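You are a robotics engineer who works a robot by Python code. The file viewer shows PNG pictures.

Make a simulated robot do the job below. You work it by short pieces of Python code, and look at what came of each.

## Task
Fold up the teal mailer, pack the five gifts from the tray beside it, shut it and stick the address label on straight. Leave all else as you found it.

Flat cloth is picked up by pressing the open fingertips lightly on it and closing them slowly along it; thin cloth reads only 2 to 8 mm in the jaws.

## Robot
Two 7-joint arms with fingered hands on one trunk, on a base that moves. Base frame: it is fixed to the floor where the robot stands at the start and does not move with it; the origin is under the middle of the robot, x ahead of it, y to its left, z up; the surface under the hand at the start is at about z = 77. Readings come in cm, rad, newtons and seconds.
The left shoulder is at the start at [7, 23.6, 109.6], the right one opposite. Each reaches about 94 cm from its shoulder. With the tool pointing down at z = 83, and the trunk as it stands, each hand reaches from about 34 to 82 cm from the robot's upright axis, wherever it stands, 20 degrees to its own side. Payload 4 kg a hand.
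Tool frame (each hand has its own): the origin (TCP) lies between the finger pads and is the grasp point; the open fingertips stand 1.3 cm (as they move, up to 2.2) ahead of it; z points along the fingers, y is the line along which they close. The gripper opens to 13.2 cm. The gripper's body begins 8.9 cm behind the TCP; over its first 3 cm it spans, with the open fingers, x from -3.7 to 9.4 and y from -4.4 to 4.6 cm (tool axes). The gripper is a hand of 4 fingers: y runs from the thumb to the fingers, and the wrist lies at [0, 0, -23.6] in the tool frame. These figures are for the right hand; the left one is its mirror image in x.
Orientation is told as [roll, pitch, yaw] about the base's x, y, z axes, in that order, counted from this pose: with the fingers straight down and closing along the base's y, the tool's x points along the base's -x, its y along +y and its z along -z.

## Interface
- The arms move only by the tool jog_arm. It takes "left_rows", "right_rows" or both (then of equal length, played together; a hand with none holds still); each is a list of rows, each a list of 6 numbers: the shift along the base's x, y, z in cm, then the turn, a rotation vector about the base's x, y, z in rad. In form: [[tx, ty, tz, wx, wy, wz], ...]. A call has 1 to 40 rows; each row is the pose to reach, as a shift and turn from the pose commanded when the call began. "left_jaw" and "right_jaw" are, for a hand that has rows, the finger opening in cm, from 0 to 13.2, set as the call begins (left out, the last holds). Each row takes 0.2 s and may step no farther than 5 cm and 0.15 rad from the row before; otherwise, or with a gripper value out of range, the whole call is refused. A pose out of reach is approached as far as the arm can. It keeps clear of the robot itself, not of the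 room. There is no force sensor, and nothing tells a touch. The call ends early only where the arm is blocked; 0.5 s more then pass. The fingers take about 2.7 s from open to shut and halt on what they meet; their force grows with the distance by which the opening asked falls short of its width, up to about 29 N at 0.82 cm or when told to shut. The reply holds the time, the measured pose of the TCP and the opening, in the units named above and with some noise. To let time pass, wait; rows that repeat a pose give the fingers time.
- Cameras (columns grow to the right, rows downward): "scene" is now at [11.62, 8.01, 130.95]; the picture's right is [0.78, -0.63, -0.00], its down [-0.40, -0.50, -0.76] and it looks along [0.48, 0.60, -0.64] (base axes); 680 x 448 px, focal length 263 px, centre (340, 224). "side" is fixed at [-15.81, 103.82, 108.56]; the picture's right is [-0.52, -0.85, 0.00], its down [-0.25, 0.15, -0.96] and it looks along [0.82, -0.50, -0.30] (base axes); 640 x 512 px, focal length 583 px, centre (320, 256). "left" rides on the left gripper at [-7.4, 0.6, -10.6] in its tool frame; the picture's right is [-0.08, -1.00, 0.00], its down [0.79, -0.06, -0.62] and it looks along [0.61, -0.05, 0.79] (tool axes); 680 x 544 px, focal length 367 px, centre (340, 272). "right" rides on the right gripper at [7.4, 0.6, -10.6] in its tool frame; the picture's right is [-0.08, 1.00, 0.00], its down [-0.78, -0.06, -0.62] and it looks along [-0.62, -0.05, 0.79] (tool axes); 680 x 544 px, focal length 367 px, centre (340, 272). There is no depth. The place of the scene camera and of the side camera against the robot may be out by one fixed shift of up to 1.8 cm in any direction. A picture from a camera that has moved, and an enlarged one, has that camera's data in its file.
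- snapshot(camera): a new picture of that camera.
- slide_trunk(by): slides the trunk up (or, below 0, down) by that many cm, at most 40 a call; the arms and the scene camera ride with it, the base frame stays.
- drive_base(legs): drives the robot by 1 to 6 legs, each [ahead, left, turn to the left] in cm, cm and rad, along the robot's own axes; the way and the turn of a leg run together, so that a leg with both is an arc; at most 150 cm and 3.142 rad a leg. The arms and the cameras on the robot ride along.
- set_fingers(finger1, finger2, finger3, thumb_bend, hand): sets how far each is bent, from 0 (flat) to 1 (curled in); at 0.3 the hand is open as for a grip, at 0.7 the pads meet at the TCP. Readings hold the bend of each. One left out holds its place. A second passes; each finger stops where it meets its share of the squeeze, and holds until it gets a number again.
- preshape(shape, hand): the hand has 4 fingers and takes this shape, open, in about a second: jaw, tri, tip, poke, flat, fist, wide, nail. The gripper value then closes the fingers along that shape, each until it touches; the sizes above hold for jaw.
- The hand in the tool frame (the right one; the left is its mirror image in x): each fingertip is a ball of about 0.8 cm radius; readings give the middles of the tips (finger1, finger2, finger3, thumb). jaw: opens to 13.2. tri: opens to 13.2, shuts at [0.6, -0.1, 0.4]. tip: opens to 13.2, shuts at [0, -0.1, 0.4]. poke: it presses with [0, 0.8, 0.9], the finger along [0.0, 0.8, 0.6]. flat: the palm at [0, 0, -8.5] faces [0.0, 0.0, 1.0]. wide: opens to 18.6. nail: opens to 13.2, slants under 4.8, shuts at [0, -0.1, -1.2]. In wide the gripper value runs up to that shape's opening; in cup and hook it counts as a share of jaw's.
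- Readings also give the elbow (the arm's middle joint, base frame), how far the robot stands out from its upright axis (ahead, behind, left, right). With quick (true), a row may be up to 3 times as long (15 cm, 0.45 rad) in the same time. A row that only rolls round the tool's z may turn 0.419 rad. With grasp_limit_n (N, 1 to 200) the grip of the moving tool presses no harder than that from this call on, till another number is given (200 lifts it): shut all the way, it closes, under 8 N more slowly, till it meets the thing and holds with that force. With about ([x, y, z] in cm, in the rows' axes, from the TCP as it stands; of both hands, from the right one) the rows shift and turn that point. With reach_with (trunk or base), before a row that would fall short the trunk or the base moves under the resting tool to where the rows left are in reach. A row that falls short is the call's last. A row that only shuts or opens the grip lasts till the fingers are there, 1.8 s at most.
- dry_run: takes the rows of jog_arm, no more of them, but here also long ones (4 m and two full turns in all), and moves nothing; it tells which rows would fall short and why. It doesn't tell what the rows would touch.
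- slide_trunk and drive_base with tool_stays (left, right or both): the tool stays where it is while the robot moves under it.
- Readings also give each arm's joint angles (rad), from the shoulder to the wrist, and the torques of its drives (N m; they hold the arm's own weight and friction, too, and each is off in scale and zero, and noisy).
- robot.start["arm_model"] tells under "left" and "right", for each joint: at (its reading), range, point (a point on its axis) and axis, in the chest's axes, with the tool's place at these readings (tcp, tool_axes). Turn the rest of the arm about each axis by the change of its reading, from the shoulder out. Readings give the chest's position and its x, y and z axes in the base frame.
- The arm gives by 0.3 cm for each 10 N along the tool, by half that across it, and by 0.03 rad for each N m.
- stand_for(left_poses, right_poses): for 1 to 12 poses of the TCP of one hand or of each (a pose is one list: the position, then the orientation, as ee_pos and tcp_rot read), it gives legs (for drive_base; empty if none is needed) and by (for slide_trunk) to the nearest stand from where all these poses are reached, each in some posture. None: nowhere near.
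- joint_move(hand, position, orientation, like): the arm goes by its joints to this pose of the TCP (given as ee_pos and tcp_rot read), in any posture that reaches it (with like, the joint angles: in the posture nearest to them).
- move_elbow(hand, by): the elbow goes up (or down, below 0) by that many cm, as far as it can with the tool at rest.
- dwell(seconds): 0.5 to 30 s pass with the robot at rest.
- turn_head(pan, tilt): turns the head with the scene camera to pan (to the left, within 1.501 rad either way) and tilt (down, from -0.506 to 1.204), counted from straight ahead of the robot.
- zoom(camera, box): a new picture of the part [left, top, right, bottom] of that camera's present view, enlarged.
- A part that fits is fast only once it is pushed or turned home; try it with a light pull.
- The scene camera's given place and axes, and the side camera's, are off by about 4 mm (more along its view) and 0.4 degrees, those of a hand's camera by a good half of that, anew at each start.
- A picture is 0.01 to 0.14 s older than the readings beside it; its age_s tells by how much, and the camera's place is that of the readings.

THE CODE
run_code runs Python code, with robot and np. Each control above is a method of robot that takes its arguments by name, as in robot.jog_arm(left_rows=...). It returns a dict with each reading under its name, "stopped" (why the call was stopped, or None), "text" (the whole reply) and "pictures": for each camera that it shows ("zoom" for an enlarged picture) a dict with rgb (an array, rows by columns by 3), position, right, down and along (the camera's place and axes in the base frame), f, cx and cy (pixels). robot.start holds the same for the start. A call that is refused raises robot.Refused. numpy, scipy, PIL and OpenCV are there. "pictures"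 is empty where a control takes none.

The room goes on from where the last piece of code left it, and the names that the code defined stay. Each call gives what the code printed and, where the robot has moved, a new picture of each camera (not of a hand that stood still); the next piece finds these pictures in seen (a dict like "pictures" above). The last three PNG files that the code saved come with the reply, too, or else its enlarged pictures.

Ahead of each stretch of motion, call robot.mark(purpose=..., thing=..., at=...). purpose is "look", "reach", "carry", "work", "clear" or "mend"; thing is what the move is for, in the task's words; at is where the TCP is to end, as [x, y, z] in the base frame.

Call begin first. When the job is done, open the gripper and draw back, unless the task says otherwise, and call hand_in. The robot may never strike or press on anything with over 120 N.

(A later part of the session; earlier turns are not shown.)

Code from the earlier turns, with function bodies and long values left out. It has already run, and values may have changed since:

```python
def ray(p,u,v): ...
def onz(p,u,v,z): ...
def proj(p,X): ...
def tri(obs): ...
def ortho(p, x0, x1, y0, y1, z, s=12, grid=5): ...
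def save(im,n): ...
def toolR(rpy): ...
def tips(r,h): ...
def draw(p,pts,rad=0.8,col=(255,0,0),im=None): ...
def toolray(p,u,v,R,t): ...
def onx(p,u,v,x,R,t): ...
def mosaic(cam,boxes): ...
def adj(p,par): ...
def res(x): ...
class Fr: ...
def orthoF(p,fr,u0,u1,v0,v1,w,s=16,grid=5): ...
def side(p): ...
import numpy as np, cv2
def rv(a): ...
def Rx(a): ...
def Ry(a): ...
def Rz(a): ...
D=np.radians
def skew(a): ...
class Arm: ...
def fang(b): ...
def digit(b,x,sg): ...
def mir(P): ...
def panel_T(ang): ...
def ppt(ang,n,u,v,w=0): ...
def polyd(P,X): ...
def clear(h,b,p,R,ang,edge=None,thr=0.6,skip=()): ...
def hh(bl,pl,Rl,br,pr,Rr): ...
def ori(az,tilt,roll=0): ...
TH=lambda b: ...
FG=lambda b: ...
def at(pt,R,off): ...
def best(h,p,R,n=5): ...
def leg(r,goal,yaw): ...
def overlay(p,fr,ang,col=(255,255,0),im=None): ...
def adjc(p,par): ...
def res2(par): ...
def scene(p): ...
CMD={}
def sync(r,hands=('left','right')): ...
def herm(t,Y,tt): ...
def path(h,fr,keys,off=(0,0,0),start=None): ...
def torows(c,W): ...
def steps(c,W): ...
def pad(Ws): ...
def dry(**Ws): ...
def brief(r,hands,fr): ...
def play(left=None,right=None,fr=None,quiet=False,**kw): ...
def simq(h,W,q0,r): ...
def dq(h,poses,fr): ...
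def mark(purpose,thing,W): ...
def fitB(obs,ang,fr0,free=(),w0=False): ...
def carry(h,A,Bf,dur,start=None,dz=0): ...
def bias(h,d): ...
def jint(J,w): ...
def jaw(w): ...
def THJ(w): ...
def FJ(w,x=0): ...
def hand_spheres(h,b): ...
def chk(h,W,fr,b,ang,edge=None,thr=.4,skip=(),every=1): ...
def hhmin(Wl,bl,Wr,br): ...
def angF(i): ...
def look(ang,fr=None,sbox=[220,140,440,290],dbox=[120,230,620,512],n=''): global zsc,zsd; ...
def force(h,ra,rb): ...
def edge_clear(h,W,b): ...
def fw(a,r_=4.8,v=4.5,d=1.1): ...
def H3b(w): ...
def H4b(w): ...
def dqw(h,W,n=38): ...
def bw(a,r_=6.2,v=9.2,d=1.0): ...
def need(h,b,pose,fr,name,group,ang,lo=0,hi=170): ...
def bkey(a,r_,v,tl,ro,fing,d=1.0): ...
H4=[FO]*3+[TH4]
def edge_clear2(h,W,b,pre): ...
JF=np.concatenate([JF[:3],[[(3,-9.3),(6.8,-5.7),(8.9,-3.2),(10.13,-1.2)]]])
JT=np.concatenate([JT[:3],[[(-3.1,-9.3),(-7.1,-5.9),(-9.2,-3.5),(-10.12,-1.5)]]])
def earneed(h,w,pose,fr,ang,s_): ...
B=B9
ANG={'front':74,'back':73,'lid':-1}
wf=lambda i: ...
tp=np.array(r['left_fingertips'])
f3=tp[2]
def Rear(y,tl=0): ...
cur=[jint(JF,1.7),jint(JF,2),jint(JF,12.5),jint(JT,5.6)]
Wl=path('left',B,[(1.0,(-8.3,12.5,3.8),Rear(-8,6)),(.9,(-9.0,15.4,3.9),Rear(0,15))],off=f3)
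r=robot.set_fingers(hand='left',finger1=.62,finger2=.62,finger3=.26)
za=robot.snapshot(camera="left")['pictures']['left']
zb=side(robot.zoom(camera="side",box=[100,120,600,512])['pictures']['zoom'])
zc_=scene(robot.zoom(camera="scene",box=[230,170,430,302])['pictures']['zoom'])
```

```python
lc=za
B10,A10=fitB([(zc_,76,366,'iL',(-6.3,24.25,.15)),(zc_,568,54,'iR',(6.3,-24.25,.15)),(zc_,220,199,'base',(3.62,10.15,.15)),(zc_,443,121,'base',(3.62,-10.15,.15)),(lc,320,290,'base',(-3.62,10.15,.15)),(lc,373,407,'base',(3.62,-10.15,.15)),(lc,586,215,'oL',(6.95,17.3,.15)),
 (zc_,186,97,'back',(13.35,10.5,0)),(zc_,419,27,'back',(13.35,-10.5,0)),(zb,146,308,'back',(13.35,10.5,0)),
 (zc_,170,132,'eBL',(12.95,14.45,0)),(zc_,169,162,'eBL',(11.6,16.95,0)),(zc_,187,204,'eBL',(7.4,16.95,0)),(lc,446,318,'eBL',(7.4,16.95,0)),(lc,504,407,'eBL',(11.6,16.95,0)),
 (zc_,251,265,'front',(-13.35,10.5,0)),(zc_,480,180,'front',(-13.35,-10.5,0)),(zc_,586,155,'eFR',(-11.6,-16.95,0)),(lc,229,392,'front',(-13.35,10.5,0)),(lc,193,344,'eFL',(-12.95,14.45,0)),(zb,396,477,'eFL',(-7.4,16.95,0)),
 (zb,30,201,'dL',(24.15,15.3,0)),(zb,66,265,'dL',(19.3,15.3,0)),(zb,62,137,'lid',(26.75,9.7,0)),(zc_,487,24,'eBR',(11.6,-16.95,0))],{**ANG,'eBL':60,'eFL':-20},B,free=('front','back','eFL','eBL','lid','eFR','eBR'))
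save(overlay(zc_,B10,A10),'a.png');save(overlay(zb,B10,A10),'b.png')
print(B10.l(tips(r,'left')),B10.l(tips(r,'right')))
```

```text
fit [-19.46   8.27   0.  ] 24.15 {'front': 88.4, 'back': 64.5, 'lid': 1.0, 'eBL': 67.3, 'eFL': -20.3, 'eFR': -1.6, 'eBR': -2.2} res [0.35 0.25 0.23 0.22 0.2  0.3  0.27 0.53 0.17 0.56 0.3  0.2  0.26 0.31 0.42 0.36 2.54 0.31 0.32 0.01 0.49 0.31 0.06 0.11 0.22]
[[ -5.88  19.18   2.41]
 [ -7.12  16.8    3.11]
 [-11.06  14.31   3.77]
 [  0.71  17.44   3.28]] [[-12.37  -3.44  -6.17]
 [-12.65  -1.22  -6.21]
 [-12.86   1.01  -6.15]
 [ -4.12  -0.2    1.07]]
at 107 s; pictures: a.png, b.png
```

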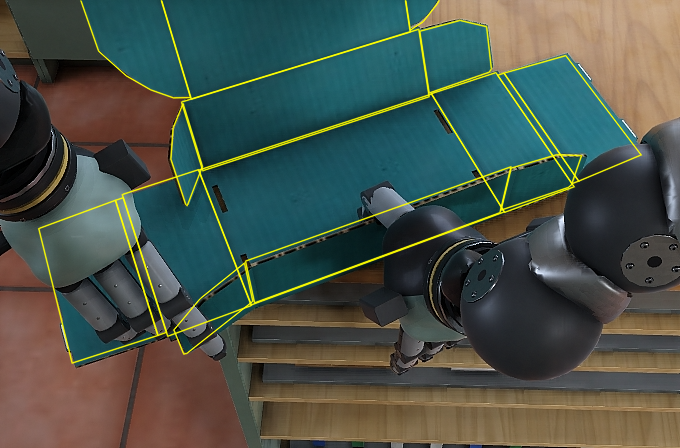

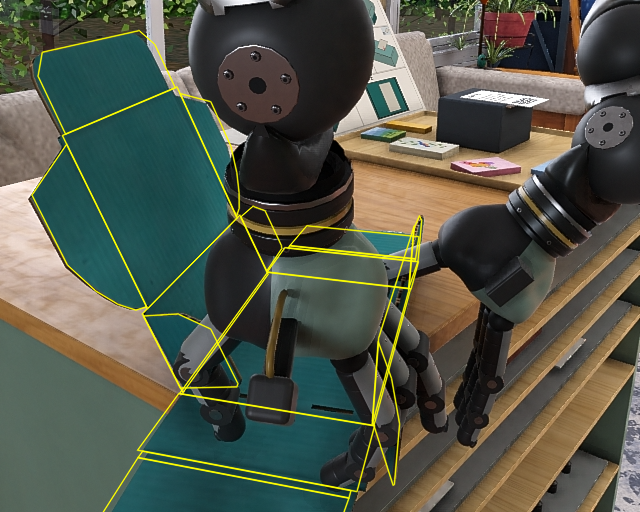

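```python
obs=[(zc_,76,366,'iL',(-6.3,24.25,.15)),(zc_,568,54,'iR',(6.3,-24.25,.15)),(zc_,220,199,'base',(3.62,10.15,.15)),(zc_,443,121,'base',(3.62,-10.15,.15)),(lc,320,290,'base',(-3.62,10.15,.15)),(lc,373,407,'base',(3.62,-10.15,.15)),(lc,586,215,'oL',(6.95,17.3,.15)),
 (zc_,186,97,'back',(13.35,10.5,0)),(zc_,419,27,'back',(13.35,-10.5,0)),(zb,146,308,'back',(13.35,10.5,0)),
 (zc_,170,132,'eBL',(12.95,14.45,0)),(zc_,169,162,'eBL',(11.6,16.95,0)),(zc_,187,204,'eBL',(7.4,16.95,0)),(lc,446,318,'eBL',(7.4,16.95,0)),(lc,504,407,'eBL',(11.6,16.95,0)),
 (zc_,251,265,'front',(-13.35,10.5,0)),(zc_,586,155,'eFR',(-11.6,-16.95,0)),(lc,229,392,'front',(-13.35,10.5,0)),(lc,193,344,'eFL',(-12.95,14.45,0)),(zb,396,477,'eFL',(-7.4,16.95,0)),
 (zb,30,201,'dL',(24.15,15.3,0)),(zb,66,265,'dL',(19.3,15.3,0)),(zb,62,137,'lid',(26.75,9.7,0))]
B10,A10=fitB(obs,A10,B10,free=('front','back','eFL','eBL','lid'))
B=B10; ANG=dict(A10)
tp=np.array(r['left_fingertips']); print(B.l(tips(r,'left')))
Wl=path('left',B,[(.8,(-10.9,16.1,3.6),Rear(3,15))],off=tp[2])
Wr=path('right',B,[(.8,B.l(CMD['right'][0])+[0,.4,0],None)])
mark("mend","teal mailer",Wl)
r=play(left=Wl,right=Wr,fr=B,quiet=True)
r=robot.set_fingers(hand='left',finger1=.44,finger2=.44,finger3=.44)
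brief(r,['left','right'],B); print(r['left_fingertips'])
look({**ANG,'eFL':0},sbox=[230,170,430,302],dbox=[100,120,600,512])
```

```text
fit [-19.32   8.05   0.  ] 24.6 {'front': 86.6, 'back': 64.1, 'lid': 0.7, 'eBL': 65.1, 'eFL': -18.4, 'eFR': -1.6, 'eBR': -2.2} res [0.19 0.15 0.2  0.04 0.03 0.21 0.49 0.38 0.03 0.46 0.36 0.24 0.23 0.28 0.4  0.07 0.06 0.15 0.09 0.36 0.29 0.05 0.14]
[[ -5.76  19.49   2.41]
 [ -7.02  17.12   3.11]
 [-10.98  14.66   3.77]
 [  0.81  17.7    3.28]]
left tcp [-3.41 18.65  3.09] err [ 0.04 -0.17 -0.16] rot err [ 0.3   0.24 -0.04] w 8.11 [0.45, 0.44, 0.35, 0.47]
   tips [[-8.45, 20.47, 2.01], [-8.54, 18.29, 2.64], [-9.87, 15.93, 3.05], [0.96, 18.8, 2.77]] 
   q [1.662, 0.923, -2.004, 2.108, -0.972, -0.124, 0.009] tq [15.16, -0.73, 9.47, 2.07, 0.47, 0.12, -0.08]
right tcp [-6.08 -0.02 -0.38] err [0.09 0.22 1.09] rot err [-0.14 -1.4  -0.28] w 9.87 [0.16, 0.16, 0.16, 0.62]
   tips [[-12.29, -2.93, -6.33], [-12.55, -0.7, -6.37], [-12.72, 1.53, -6.31], [-4.13, 0.13, 0.89]] 
   q [1.491, 0.447, -2.19, 2.056, -0.356, -0.929, -0.972] tq [7.46, 0.73, -2.01, -1.11, -1.89, 1.79, 0.16]
[[-2.29, 4.92, 0.61], [-0.03, 5.13, 0.55], [2.28, 6.59, 0.76], [0.01, -4.38, 0.25]]
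at 109 s; pictures: scene, left, side, a.png, b.png
```

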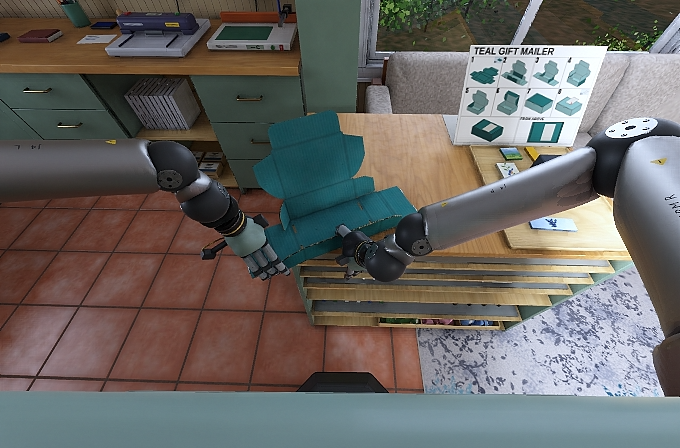

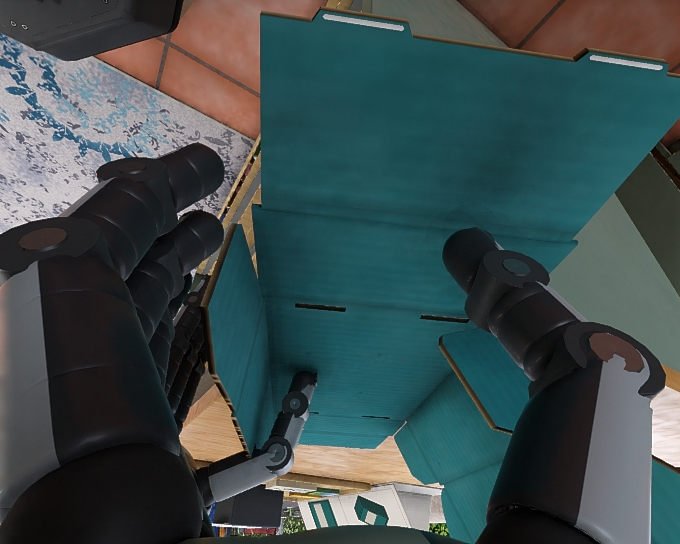

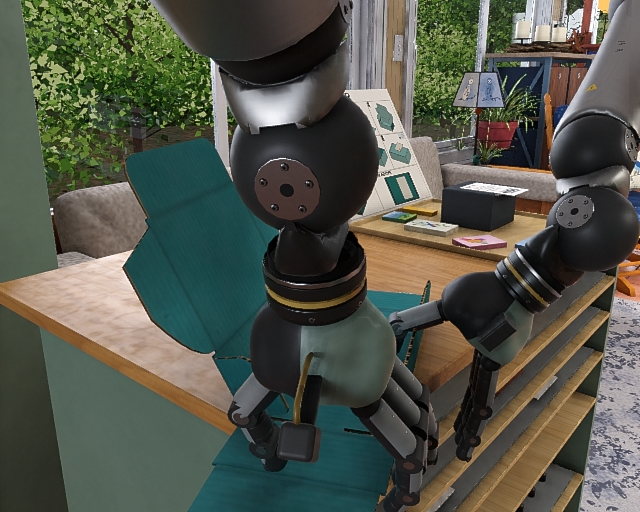

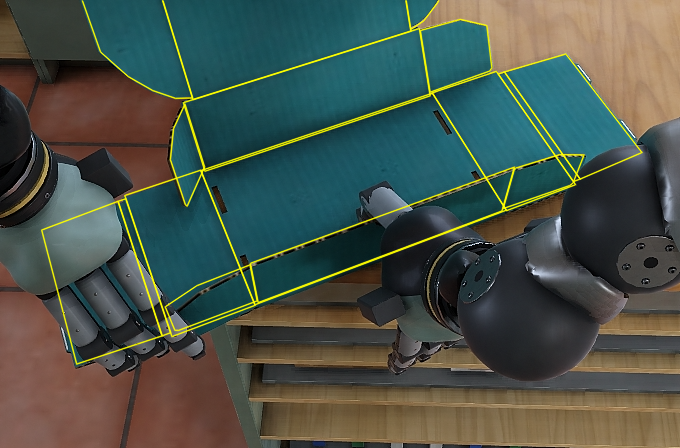

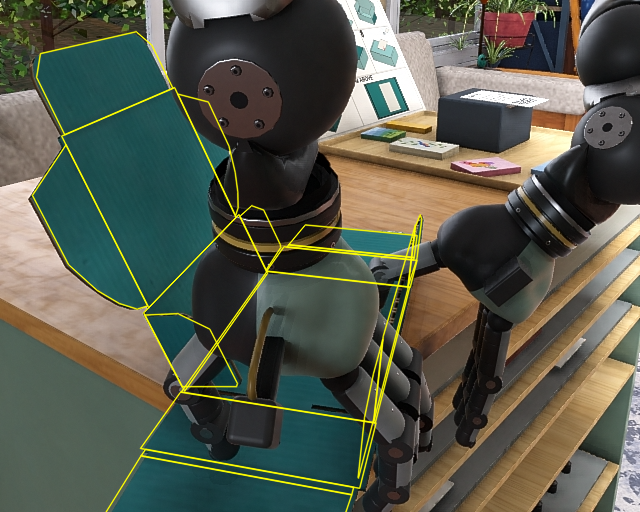

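```python
tp=np.array(r['left_fingertips']); ANG.update(front=85,eFL=0)
cur=[jint(JF,8.3),jint(JF,8.7),jint(JF,11.6),jint(JT,6.9)]
def ek(n,a,r_=4.9,h=2.6,d=1.0,ang=None):
    s_=1 if n[2]=='L' else -1; f=-1 if n[1]=='F' else 1
    return ppt({**(ang or ANG),n:a},n,f*(6.9+h),s_*(10.55+r_),-d)
Wl=path('left',B,[(.6,ek('eFL',5,5.1,2.9),Rear(4,15))]+[(.45,ek('eFL',a,4.9,2.9),Rear(np.interp(a,[5,135],[4,26]),15)) for a in(25,47,69,91,113,128,138)],off=tp[2])
for i,w in enumerate(Wl):
    e=need('left',cur,w,B,'eFL',('eFL',),ANG,lo=-10,hi=160)
    print(i,e,clear('left',cur,B.l(w[0]),B.R.T@w[1],ANG,(99,99),thr=.7,skip=('eFL',)))
print(dqw('left',Wl),hhmin(Wl,cur,[CMD['right']],H4))
```

```text
0 (np.float64(-9.0), 'eFL', 'f3d', [-12.6, 16.9]) {}
1 (np.float64(1.0), 'eFL', 'f3d', [-12.5, 16.5]) {}
2 (np.float64(11.0), 'eFL', 'f3d', [-12.3, 16.3]) {}
3 (np.float64(19.0), 'eFL', 'f3d', [-12.3, 16.2]) {}
4 (np.float64(27.0), 'eFL', 'f3d', [-12.3, 16.2]) {}
5 (np.float64(35.0), 'eFL', 'f3d', [-12.3, 16.2]) {}
6 (np.float64(43.0), 'eFL', 'f3d', [-12.3, 16.2]) {}
7 (np.float64(52.0), 'eFL', 'f3d', [-12.3, 16.1]) {}
8 (np.float64(61.0), 'eFL', 'f3T', [-10.1, 15.5]) {}
9 (np.float64(71.0), 'eFL', 'f3T', [-10.1, 15.5]) {}
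10 (np.float64(81.0), 'eFL', 'f3T', [-10.1, 15.5]) {}
11 (np.float64(90.0), 'eFL', 'f3T', [-10.1, 15.5]) {}
12 (np.float64(100.0), 'eFL', 'f3T', [-10.0, 15.5]) {}
13 (np.float64(110.0), 'eFL', 'f3T', [-10.1, 15.5]) {}
14 (np.float64(118.0), 'eFL', 'f3T', [-10.1, 15.5]) {}
15 (np.float64(125.0), 'eFL', 'f3T', [-10.1, 15.5]) {}
16 (np.float64(130.0), 'eFL', 'f3T', [-10.1, 15.5]) {}
17 (np.float64(136.0), 'eFL', 'f3T', [-10.1, 15.4]) {}
18 (np.float64(137.0), 'eFL', 'f3T', [-10.1, 15.5]) {}
('every row is in reach', 1) ((6.1, 'thd', 'f3T'), 18)
at 109 s; pictures: scene, side
```

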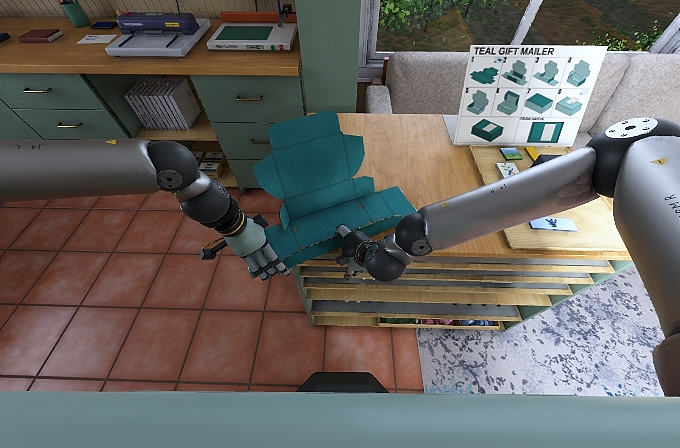

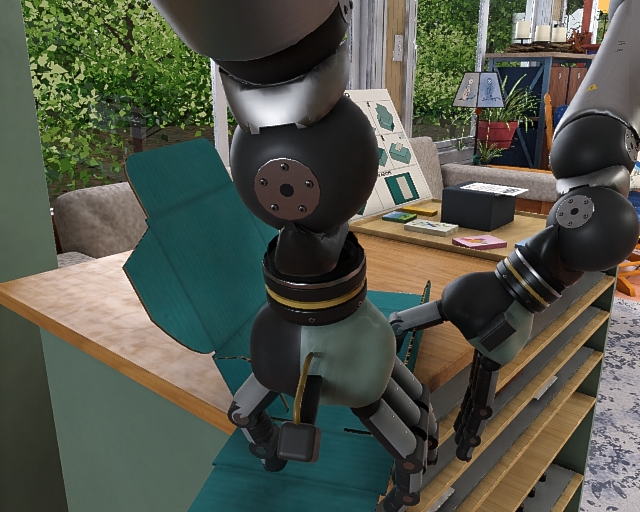

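```python
Wl=path('left',B,[(.7,ek('eFL',5,4.5,2.9),Rear(4,15))]+[(.45,ek('eFL',a,np.interp(a,[5,90],[4.4,4.8]),2.9),Rear(np.interp(a,[5,135],[4,26]),15)) for a in(25,47,69,91,113,128,138)],off=tp[2])
mark("work","teal mailer",Wl)
r=play(left=Wl,fr=B); print(r['left_fingertips'])
look({**ANG,'eFL':135},sbox=[230,170,430,302],dbox=[100,120,600,512])
```

```text
clock 114.1
left tcp [ 1.73 12.57  2.7 ] err [ 0.02 -0.05 -0.14] rot err [-0.01 -0.   -0.29] w 8.32 [0.44, 0.44, 0.45, 0.48]
   tips [[-3.82, 12.24, 2.28], [-2.9, 10.31, 2.74], [-1.79, 8.45, 3.57], [5.68, 14.33, 1.96]] 
   q [1.587, 0.745, -1.908, 1.84, -0.99, -0.051, 0.354] tq [17.33, 0.0, 10.27, 1.58, 0.76, 0.33, -0.12]
[[-2.22, 5.09, 0.5], [-0.03, 5.13, 0.55], [2.26, 5.0, 0.23], [0.01, -4.38, 0.25]]
at 114 s; pictures: scene, left, side, a.png, b.png
```

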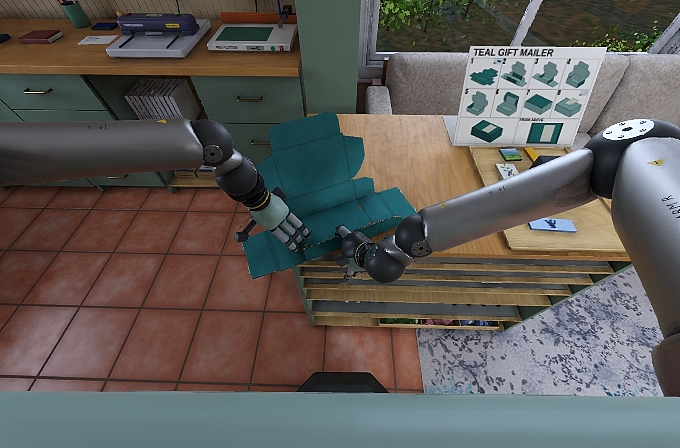

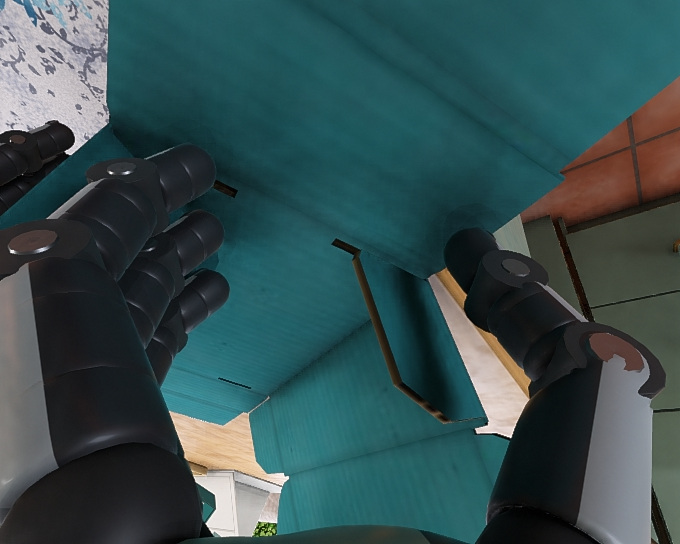

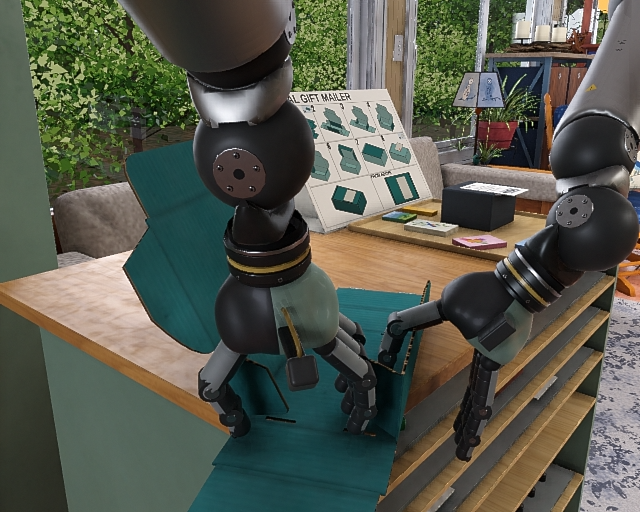

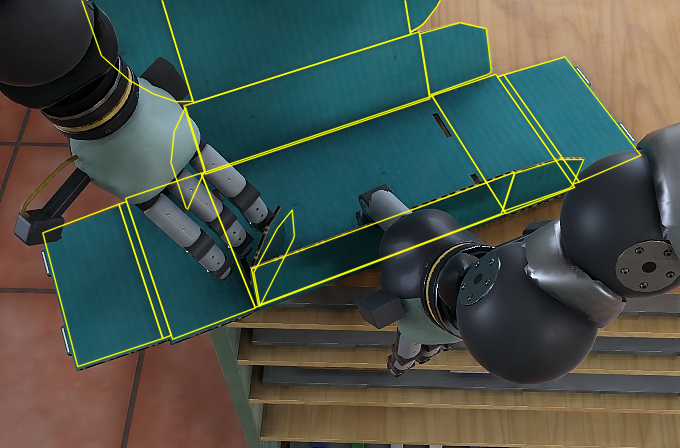

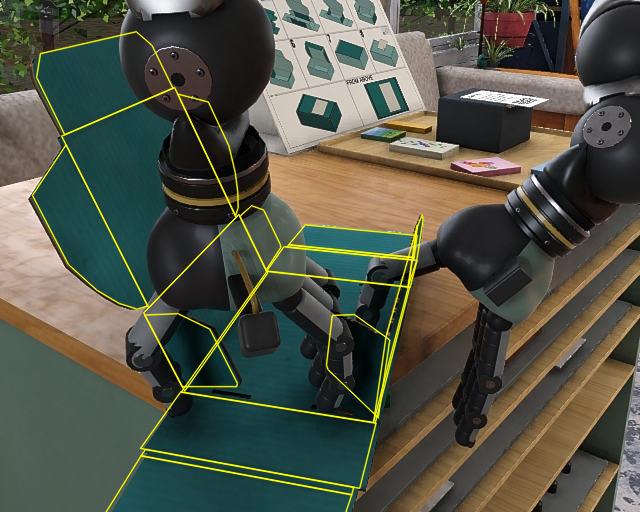

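```python
tp=np.array(r['left_fingertips']); cur=[jint(JF,8.6)]*3+[jint(JT,6.9)]
Wl=path('left',B,[(.7,ek('eFL',138,4.8,3.0),Rear(18,15))],off=tp[2]); Wl+= [Wl[-1]]*5
print(need('left',cur,Wl[-1],B,'eFL',('eFL',),ANG,lo=-10,hi=160),clear('left',cur,B.l(Wl[-1][0]),B.R.T@Wl[-1][1],ANG,(99,99),thr=.7,skip=('eFL',)))
mark("work","teal mailer",Wl)
r=play(left=Wl,fr=B,quiet=True)
zc1=scene(robot.zoom(camera="scene",box=[230,170,430,302])['pictures']['zoom'])
Wl=path('left',B,[(.5,ek('eFL',105,5,3.1),Rear(24,15)),(.5,ek('eFL',70,5.2,3.4),Rear(32,16)),(.9,(-2,19,6),Rear(55,25)),(1.0,(1,27,7),Rear(85,45))],off=tp[2])
chk('left',Wl[5:],B,cur,{**ANG,'eFL':72},(99,99),thr=.5); res_=dqw('left',Wl); print(res_,steps(CMD['left'],Wl),edge_clear('left',Wl,cur))
mark("clear","teal mailer",Wl)
r=play(left=Wl,fr=B)
look({**ANG,'eFL':72},sbox=[230,170,430,302],dbox=[100,120,600,512]); save(overlay(zc1,B,{**ANG,'eFL':135}),'c.png')
```

```text
(np.float64(141.0), 'eFL', 'f3d', [-11.9, 14.9]) {'eBL': ('thT', -0.24)}
('every row is in reach', 1) (np.float64(1.82), 0.166) (1.72, 'thT', 0)
Traceback (most recent call last):
  File "code69", line 11, in <module>
    r=play(left=Wl,fr=B)
AssertionError: ('left', np.float64(1.82), 0.166)
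at 116 s; pictures: scene, left, side, 224_zoom.png
```

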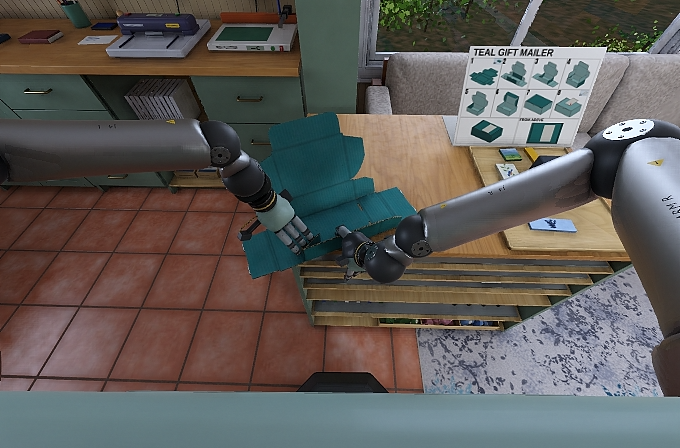

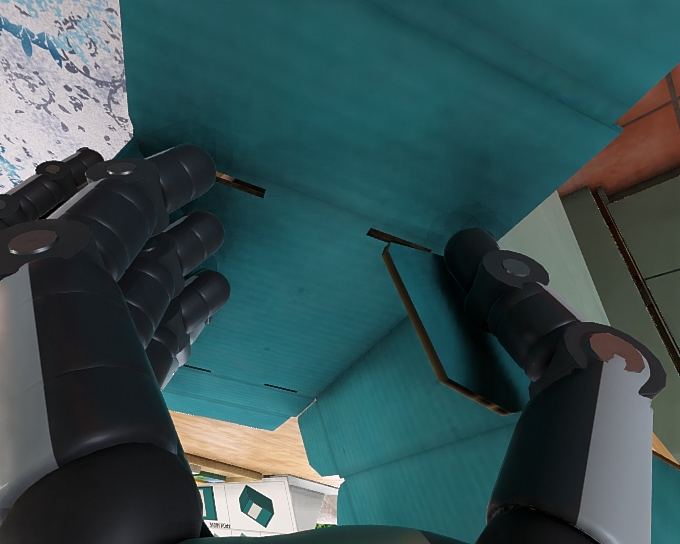

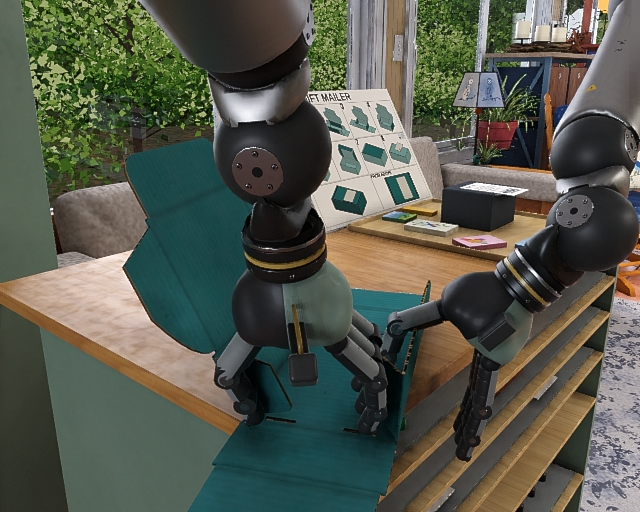

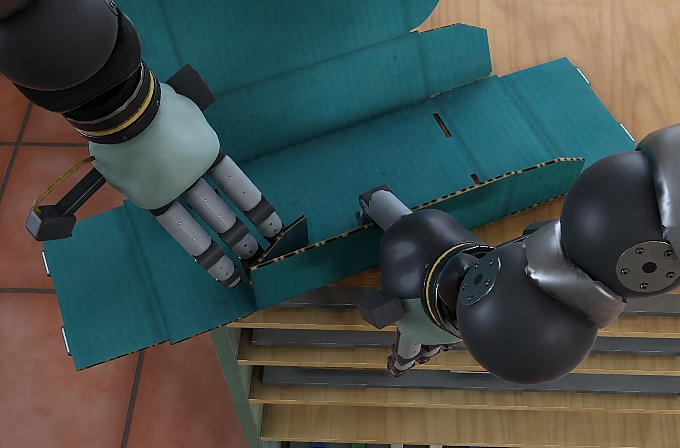

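```python
_path0=path
def path(h,fr,keys,off=(0,0,0),start=None):
    k=1.
    while True:
        W=_path0(h,fr,[(d*k,p,R) for d,p,R in keys],off,start); a,b=steps(start or CMD[h],W)
        if a<4.7 and b<.146: return W
        k*=1.05
from scipy.optimize import minimize
def flap_pts(x):
    th,a,b=np.radians(x);p0=np.array([10.8,.15]);p1=p0+6.5*np.array([np.cos(th),np.sin(th)]);p2=p1+.65*np.array([np.cos(th+a),np.sin(th+a)]);p3=p2+6.5*np.array([np.cos(th+a+b),np.sin(th+a+b)])
    return p0,p1,p2,p3
def segd(C,a,b):
    e=b-a;t=np.clip((C-a)@e/(e@e),0,1);return np.linalg.norm(C-a-t[:,None]*e,axis=1),t
def flapsim(h,W,fr,bf,x0=(0,0,0),rest=(0,0,0),every=1,thmax=91,show=True):
    s_=1 if h=='left' else -1; x=np.array(x0,float);out=[];prev=None
    for i,(p,R) in enumerate(W):
        S,N=hand_spheres(h,bf(i) if callable(bf) else bf);X=fr.l(S[:,:3]@R.T+p)
        du=np.maximum(np.abs(X[:,0])-6.5,0);rr=np.sqrt(np.maximum(S[:,3]**2-du**2,0));C1=np.c_[X[:,1]*s_,X[:,2]]
        for f in(.25,.5,.75,1) if prev is not None else (1,):
            C=C1 if prev is None else prev+(C1-prev)*f; m=rr>0.05
            def g(x):
                P=flap_pts(x);return np.concatenate([segd(C[m],P[k],P[k+1])[0]-rr[m]-.15 for k in(0,2)])
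            if m.any():
                for it in range(6):
                    s=minimize(lambda x:(14*(x[0]-rest[0])**2+13.2*((x[1]-rest[1])**2+(x[2]-rest[2])**2))/1e4,x,constraints={'type':'ineq','fun':g},bounds=[(max(0,x[0]-4),min(thmax,x[0]+4)),(max(-5,x[1]-5),min(100,x[1]+5)),(max(-5,x[2]-5),min(100,x[2]+5))],method='SLSQP');dx=np.abs(s.x-x).max();x=s.x
                    if dx<1: break
        prev=C1;P=flap_pts(x);con=[]
        for k,nm in((0,'o'),(2,'i')):
            d,t=segd(C1,P[k],P[k+1]);d=np.where(rr>.05,d-rr-.15,9);j=d.argmin()
            if d[j]<.1: con.append((nm,N[j],round(float(t[j]*6.5),1),round(float(d[j]),2)))
        out.append(x.copy())
        if show and i%every==0: print(i,x.round(0),con)
    return out
WJ=5.4;oT=THJ(WJ);oF=FJ(WJ)
def sk(v,w,tl,s_=1,u=0,off=oF):
    R=ori(-90*s_,tl); return at((u,v*s_,w),R,off)+R@oT,R
Wp=path('left',B,[(.5,ek('eFL',105,5,3.1),Rear(24,15)),(.5,ek('eFL',70,5.2,3.4),Rear(32,16)),(1.0,(-2,19,6),Rear(55,25)),(1.0,(1,28,5),Rear(85,50)),(1.0,(2.3,29,-2.5),ori(-90,78)),(1.0,(2.3,20,-3.2),ori(-90,88))],off=FJ(WJ,2.3))
KS=[(.6,*sk(19.6,-1.0,88)),(.6,*sk(19.0,3,88)),(.6,*sk(17.2,6.6,86)),(.6,*sk(14.4,9.3,82)),(.6,*sk(12.4,3.9,72,off=oT)),(.6,*sk(11.9,4.4,58,off=oT)),(.6,*sk(11.8,4.5,42,off=oT)),(.6,*sk(11.8,4.4,26,off=oT)),(.7,*sk(11.8,4.2,10,off=oT))]
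Ws=path('left',B,KS,off=oT,start=Wp[-1])
chk('left',Wp[5:],B,WJ,{**ANG,'eFL':72},(99,99),thr=.5)
print(dqw('left',Wp+Ws),edge_clear('left',Wp+Ws,WJ),len(Wp),hhmin(Ws,WJ,[CMD['right']],H4))
xs=flapsim('left',Ws,B,WJ)
```

```text
('every row is in reach', 2) (1.46, 'f1T', 0) 27 ((3.5, 'thm', 'f1d'), 26)
0 [0. 0. 0.] []
1 [1. 1. 1.] [('i', 'f1m', 6.5, 0.0)]
2 [4. 2. 2.] [('i', 'f3m', 6.5, 0.0)]
3 [9. 4. 3.] [('i', 'f1d', 3.6, -0.0)]
4 [15.  6.  5.] [('i', 'f1d', 3.6, -0.0)]
5 [23.  6.  4.] [('i', 'f1T', 1.4, -0.0)]
6 [31.  8.  6.] [('i', 'f1T', 1.5, -0.0)]
7 [39. 11.  7.] [('i', 'f1T', 1.5, -0.0)]
8 [45. 14. 10.] [('i', 'f2T', 1.7, 0.0)]
9 [51. 17. 13.] [('i', 'f2T', 2.0, 0.0)]
10 [55. 22. 17.] [('i', 'f3T', 2.4, 0.0)]
11 [57. 28. 23.] [('i', 'f3T', 2.9, 0.0)]
12 [50. 41. 37.] [('o', 'thT', 4.5, -0.0), ('i', 'f1T', 4.5, 0.0)]
13 [69. 33. 29.] [('o', 'thT', 4.0, -0.0), ('i', 'f2T', 3.8, 0.0)]
14 [80. 27. 23.] [('o', 'thT', 4.0, 0.0), ('i', 'f1T', 3.6, -0.0)]
15 [84. 26. 23.] [('o', 'thT', 4.1, -0.0), ('i', 'f3T', 3.8, 0.0)]
16 [87. 27. 24.] [('o', 'thT', 4.2, -0.0), ('i', 'f1T', 3.9, -0.0)]
17 [88. 30. 26.] [('o', 'thT', 4.3, -0.0), ('i', 'f3T', 4.0, 0.0)]
18 [89. 33. 29.] [('o', 'thT', 4.3, -0.0), ('i', 'f3T', 4.1, 0.0)]
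19 [89. 37. 33.] [('o', 'thT', 4.4, -0.0), ('i', 'f3T', 4.2, -0.0)]
20 [89. 41. 36.] [('o', 'thT', 4.4, -0.0), ('i', 'f2T', 4.4, 0.0)]
21 [89. 44. 40.] [('o', 'thT', 4.3, -0.0), ('i', 'f1T', 4.5, 0.0)]
22 [89. 48. 43.] [('o', 'thT', 4.3, -0.0), ('i', 'f3T', 4.7, 0.0)]
23 [89. 51. 47.] [('o', 'thT', 4.3, 0.0), ('i', 'f3T', 4.9, 0.0)]
24 [89. 55. 50.] [('o', 'thT', 4.2, -0.0), ('i', 'f3T', 5.2, 0.0)]
25 [89. 58. 54.] [('o', 'thT', 4.1, -0.0), ('i', 'f3T', 5.4, 0.0)]
26 [89. 60. 57.] [('o', 'thT', 4.1, 0.0), ('i', 'f2T', 5.7, 0.0)]
27 [89. 60. 57.] [('o', 'thT', 4.1, -0.0), ('i', 'f3T', 5.7, -0.0)]
at 116 s; pictures: scene, side
```

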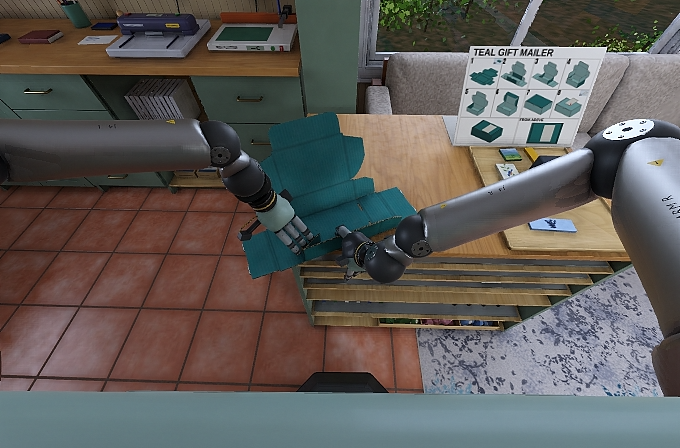

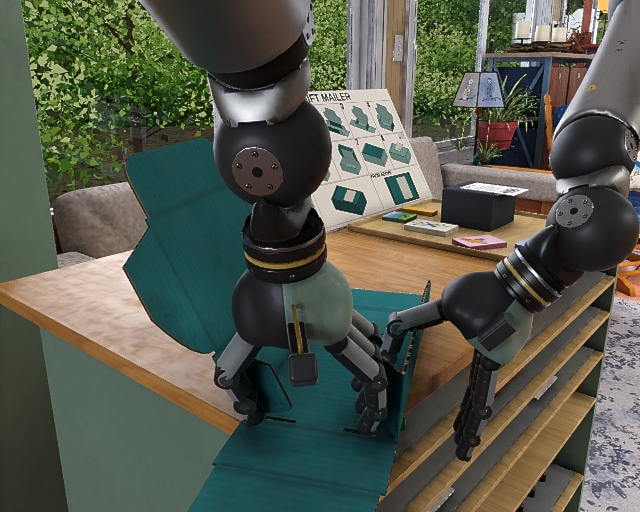

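```python
WJ=4.6;oT=THJ(WJ);oF=FJ(WJ)
def sk(v,w,tl,s_=1,u=0,off=None):
    off=oF if off is None else off
    R=ori(-90*s_,tl); return at((u,v*s_,w),R,off)+R@oT,R
f3o=np.array([2.3,5.0,.4])
Wp=path('left',B,[(.5,ek('eFL',108,4.8,3.1),Rear(22,15)),(.5,ek('eFL',72,4.8,3.4),Rear(30,16)),(1.0,(-3,19,6),Rear(55,25)),(1.0,(1,27.5,5),Rear(85,50)),(1.0,(2.3,28.5,-1.0),ori(-90,78)),(1.0,(2.3,20,-1.3),ori(-90,88))],off=f3o)
chk('left',Wp[4:],B,WJ,{**ANG,'eFL':72},(99,99),thr=.5)
res_=dqw('left',Wp); print(res_,edge_clear('left',Wp,WJ))
if 'every' in res_[0]:
    mark("reach","teal mailer",Wp)
    r=play(left=Wp,fr=B,left_jaw=WJ,grasp_limit_n=200); print(r['left_fingertips'])
    look({**ANG,'eFL':72},sbox=[230,170,430,302],dbox=[100,120,600,512])
```

```text
left 0 {'eFL': ('f3T', 0.12)}
('every row is in reach', 1) (1.23, 'f1T', 0)
clock 121.9
left tcp [-0.01 20.6  -6.44] err [-0.01  0.02 -0.16] rot err [ 0.22  0.17 -0.06] w 4.53 [0.56, 0.56, 0.56, 0.56]
   tips [[-2.35, 20.06, -3.58], [-0.06, 19.98, -3.38], [2.35, 20.01, -3.35], [-0.0, 20.37, -9.67]] 
   q [0.59, 0.911, -1.78, 1.169, 0.848, 0.909, 1.232] tq [11.3, 8.88, 5.88, 2.8, 1.63, 0.4, -0.14]
[[-2.34, 2.87, 0.43], [-0.05, 3.08, 0.5], [2.35, 3.12, 0.47], [0.02, -3.22, 0.35]]
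at 122 s; pictures: scene, left, side, a.png, b.png
```

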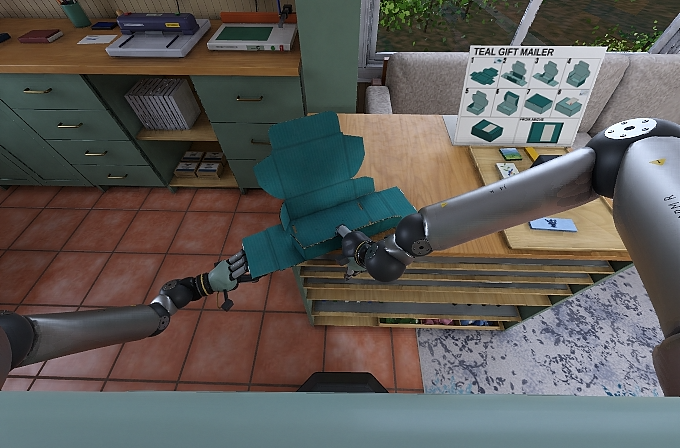

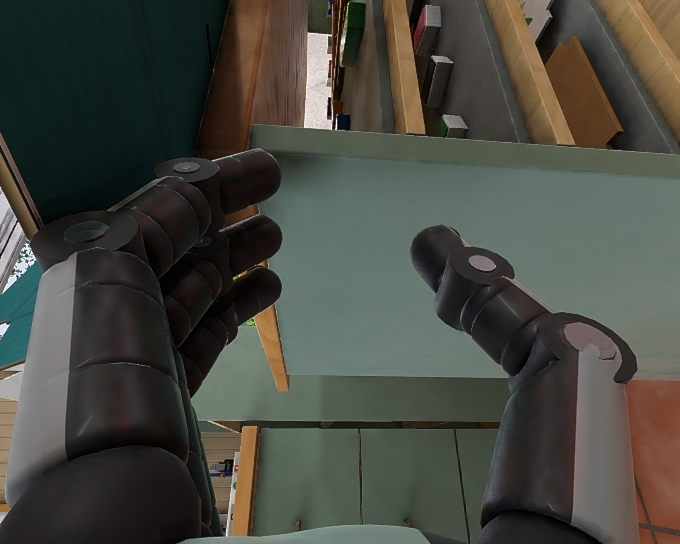

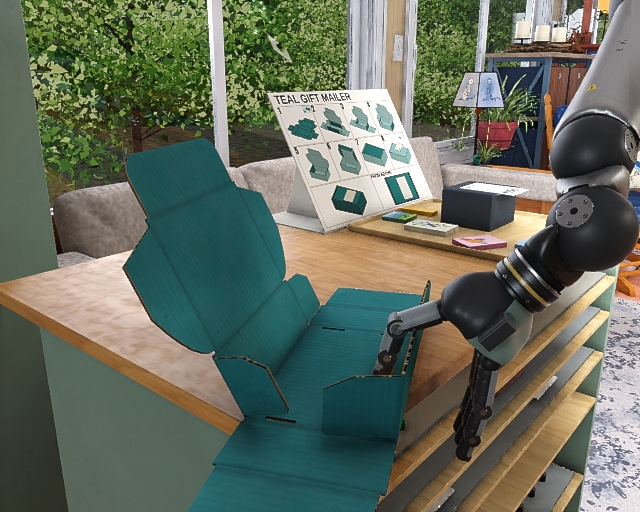

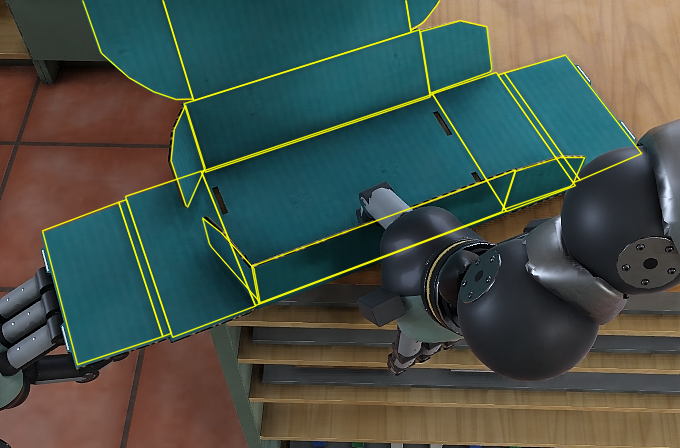

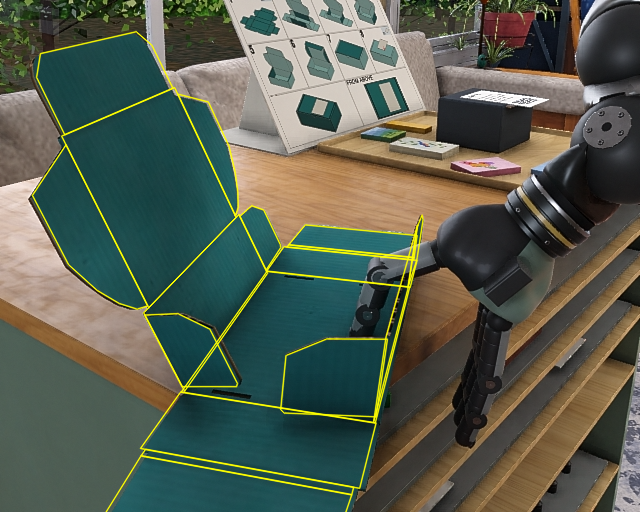

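```python
KS=[(.6,*sk(19.6,-1.0,88)),(.6,*sk(19.0,3,88)),(.6,*sk(17.2,6.4,86)),(.6,*sk(14.8,8.8,83)),(.7,*sk(12.7,4.0,78,off=oT)),(.7,*sk(11.9,4.5,66,off=oT))]
Ws=path('left',B,KS,off=oT)
res_=dqw('left',Ws);print(res_,edge_clear('left',Ws,WJ))
xs=flapsim('left',Ws,B,WJ,every=3); print(xs[-1])
if 'every' in res_[0]:
    mark("work","teal mailer",Ws)
    r=play(left=Ws,fr=B)
    ANG.update(eFL=90,eBL=90,oL=xs[-1][0],sL=xs[-1][1],iL=xs[-1][2])
    look(ANG,sbox=[230,170,430,302],dbox=[100,180,520,512])
```

```text
('every row is in reach', 1) (2.07, 'thT', 10)
0 [0. 0. 0.] []
3 [9. 4. 3.] [('i', 'f2d', 3.6, 0.0)]
6 [31.  8.  5.] [('i', 'f3T', 1.4, -0.0)]
9 [51. 16. 12.] [('i', 'f3T', 1.8, 0.0)]
12 [61. 29. 24.] [('i', 'f1T', 2.7, 0.0)]
15 [79. 25. 21.] [('o', 'thT', 4.2, -0.0), ('i', 'f1T', 3.0, -0.0)]
18 [88. 25. 21.] [('o', 'thT', 4.4, -0.0), ('i', 'f3T', 3.2, -0.0)]
[88.03 25.4  21.22]
clock 126.2
left tcp [ 0.04 11.04  7.55] err [ 0.04  0.13 -0.05] rot err [-0.18  0.06  0.17] w 4.64 [0.56, 0.56, 0.55, 0.56]
   tips [[-2.22, 9.31, 10.18], [-0.0, 9.34, 10.17], [2.35, 9.28, 10.25], [0.05, 12.02, 4.46]] 
   q [1.257, 1.182, -1.934, 1.957, 0.017, 0.251, 1.054] tq [13.02, 2.06, 9.82, 3.83, 1.68, 0.39, 0.01]
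at 126 s; pictures: scene, left, side, a.png, b.png
```

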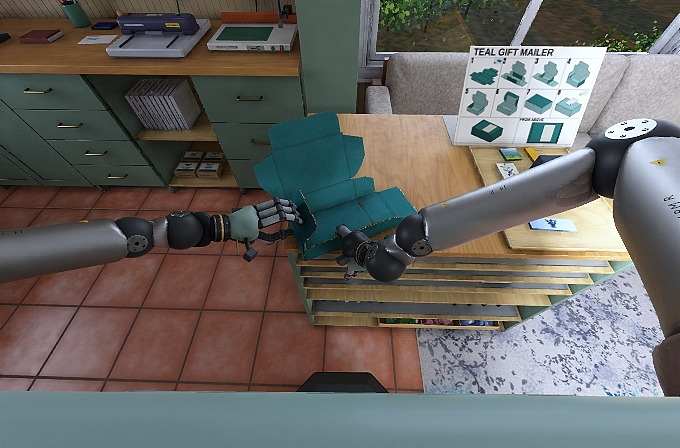

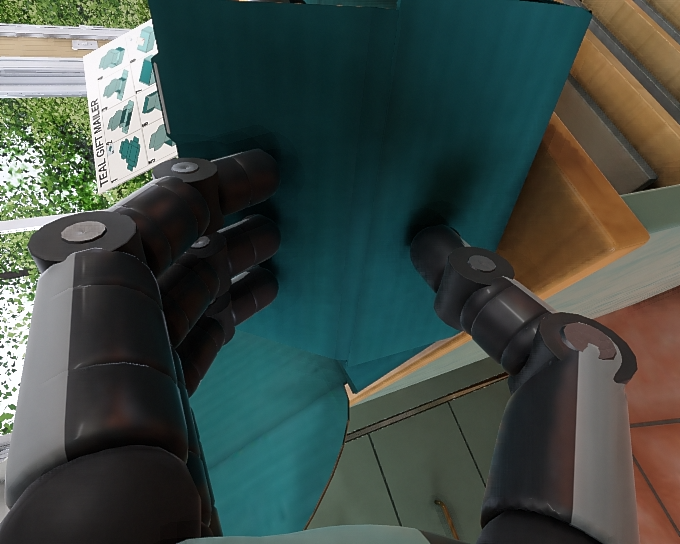

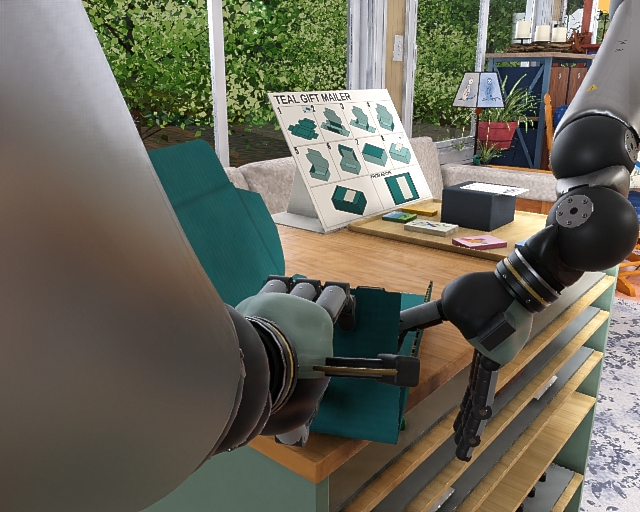

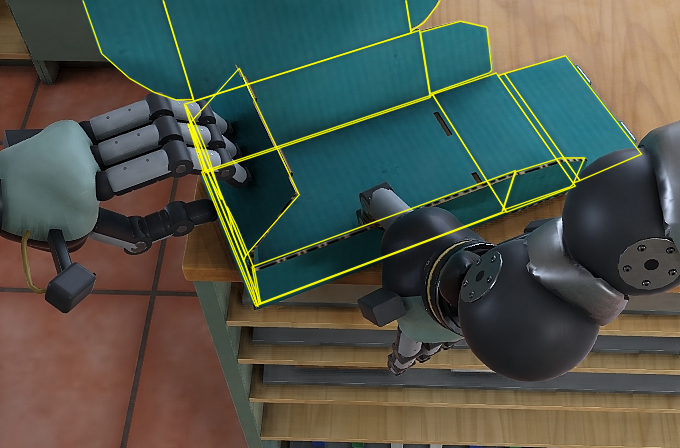

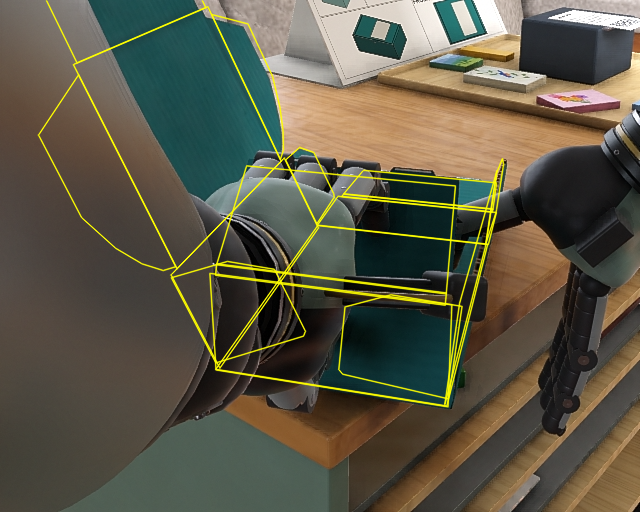

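```python
KS=[(.7,*sk(11.8,4.6,50,off=oT)),(.6,*sk(11.75,4.6,35,off=oT)),(.6,*sk(11.75,4.5,20,off=oT)),(.7,*sk(11.75,4.3,5,off=oT))]
Ws=path('left',B,KS,off=oT)
res_=dqw('left',Ws);print(res_,hhmin(Ws,WJ,[CMD['right']],H4))
xs=flapsim('left',Ws,B,WJ,x0=xs[-1],every=3); print(xs[-1])
if 'every' in res_[0]:
    mark("work","teal mailer",Ws)
    r=play(left=Ws,fr=B)
    ANG.update(oL=xs[-1][0],sL=xs[-1][1],iL=xs[-1][2])
    look(ANG,sbox=[230,170,430,302],dbox=[100,120,600,512])
```

```text
('every row is in reach', 1) ((3.6, 'thm', 'f1d'), 12)
0 [88. 27. 23.] [('o', 'thT', 4.4, -0.0), ('i', 'f1T', 3.2, -0.0)]
3 [89. 39. 34.] [('o', 'thT', 4.5, 0.0), ('i', 'f1T', 3.5, -0.0)]
6 [90. 49. 44.] [('o', 'thT', 4.4, -0.0), ('i', 'f1T', 3.9, 0.0)]
9 [90. 59. 53.] [('o', 'thT', 4.3, -0.0), ('i', 'f2T', 4.5, 0.0)]
12 [90. 65. 61.] [('o', 'thT', 4.2, -0.0), ('i', 'f1T', 5.1, -0.0)]
[90.   64.83 60.98]
STOPPED stopped in row 13 (left hand): the arm was blocked; the commanded pose is now the measured one clock: 129.1
left_ee_pos: [24.53, 79.77, 85.43]
left_tcp_rot: [0.3, -0.001, -2.392]
left_width: 4.6
left_shape: wide
left_bend: [0.56, 0.54, 0.53, 0.56]
left_fingertips: [[-2.35, 3.05, 0.62], [0.1, 3.31, 0.63], [2.35, 3.6, 0.66], [0.01, -3.22, 0.37]]
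left_joint angles: [1.744, 0.677, -1.93, 1.895, -0.991, 0.033, 1.616]
left_joint torques: [14.89, -2.93, 8.14, 1.16, 1.06, 0.08, -0.02]
left_elbow: [-2.46, 104.1, 123.39]
right_ee_pos: [25.93, 69.16, 76.85]
right_tcp_rot: [-0.767, 0.004, 2.43]
right_width: 9.54
right_shape: fingers
right_bend: [0.16, 0.16, 0.16, 0.64]
right_fingertips: [[2.24, 8.8, -0.11], [0.0, 8.84, -0.11], [-2.24, 8.75, -0.13], [-0.02, -1.83, 0.25]]
right_joint angles: [1.494, 0.45, -2.19, 2.056, -0.344, -0.934, -0.979]
right_joint torques: [10.49, 0.25, 0.84, -0.82, -1.04, 0.8, 0.01]
right_elbow: [27.58, 30.74, 115.18]
left joints allow a turn about the tool's z of: [4.712, -1.396]
trunk travel left (down, up): [-67.4, 26.6]
robot x, y, heading: [-20.95, 51.34, 0.347]
stands out: [57.8, 28.8, 50.8, 43.9]
chest position: [-21.28, 51.74, 119.27]
chest axes: [[0.9404, 0.3401, -0.002], [-0.3401, 0.9404, -0.0018], [0.0013, 0.0023, 1.0]]
head pan, tilt: [-0.002, 0.948]
stopped in row 13 (left hand): the arm was blocked; the commanded pose is now the measured one
at 129 s; pictures: scene, right, left, side, a.png, b.png
```

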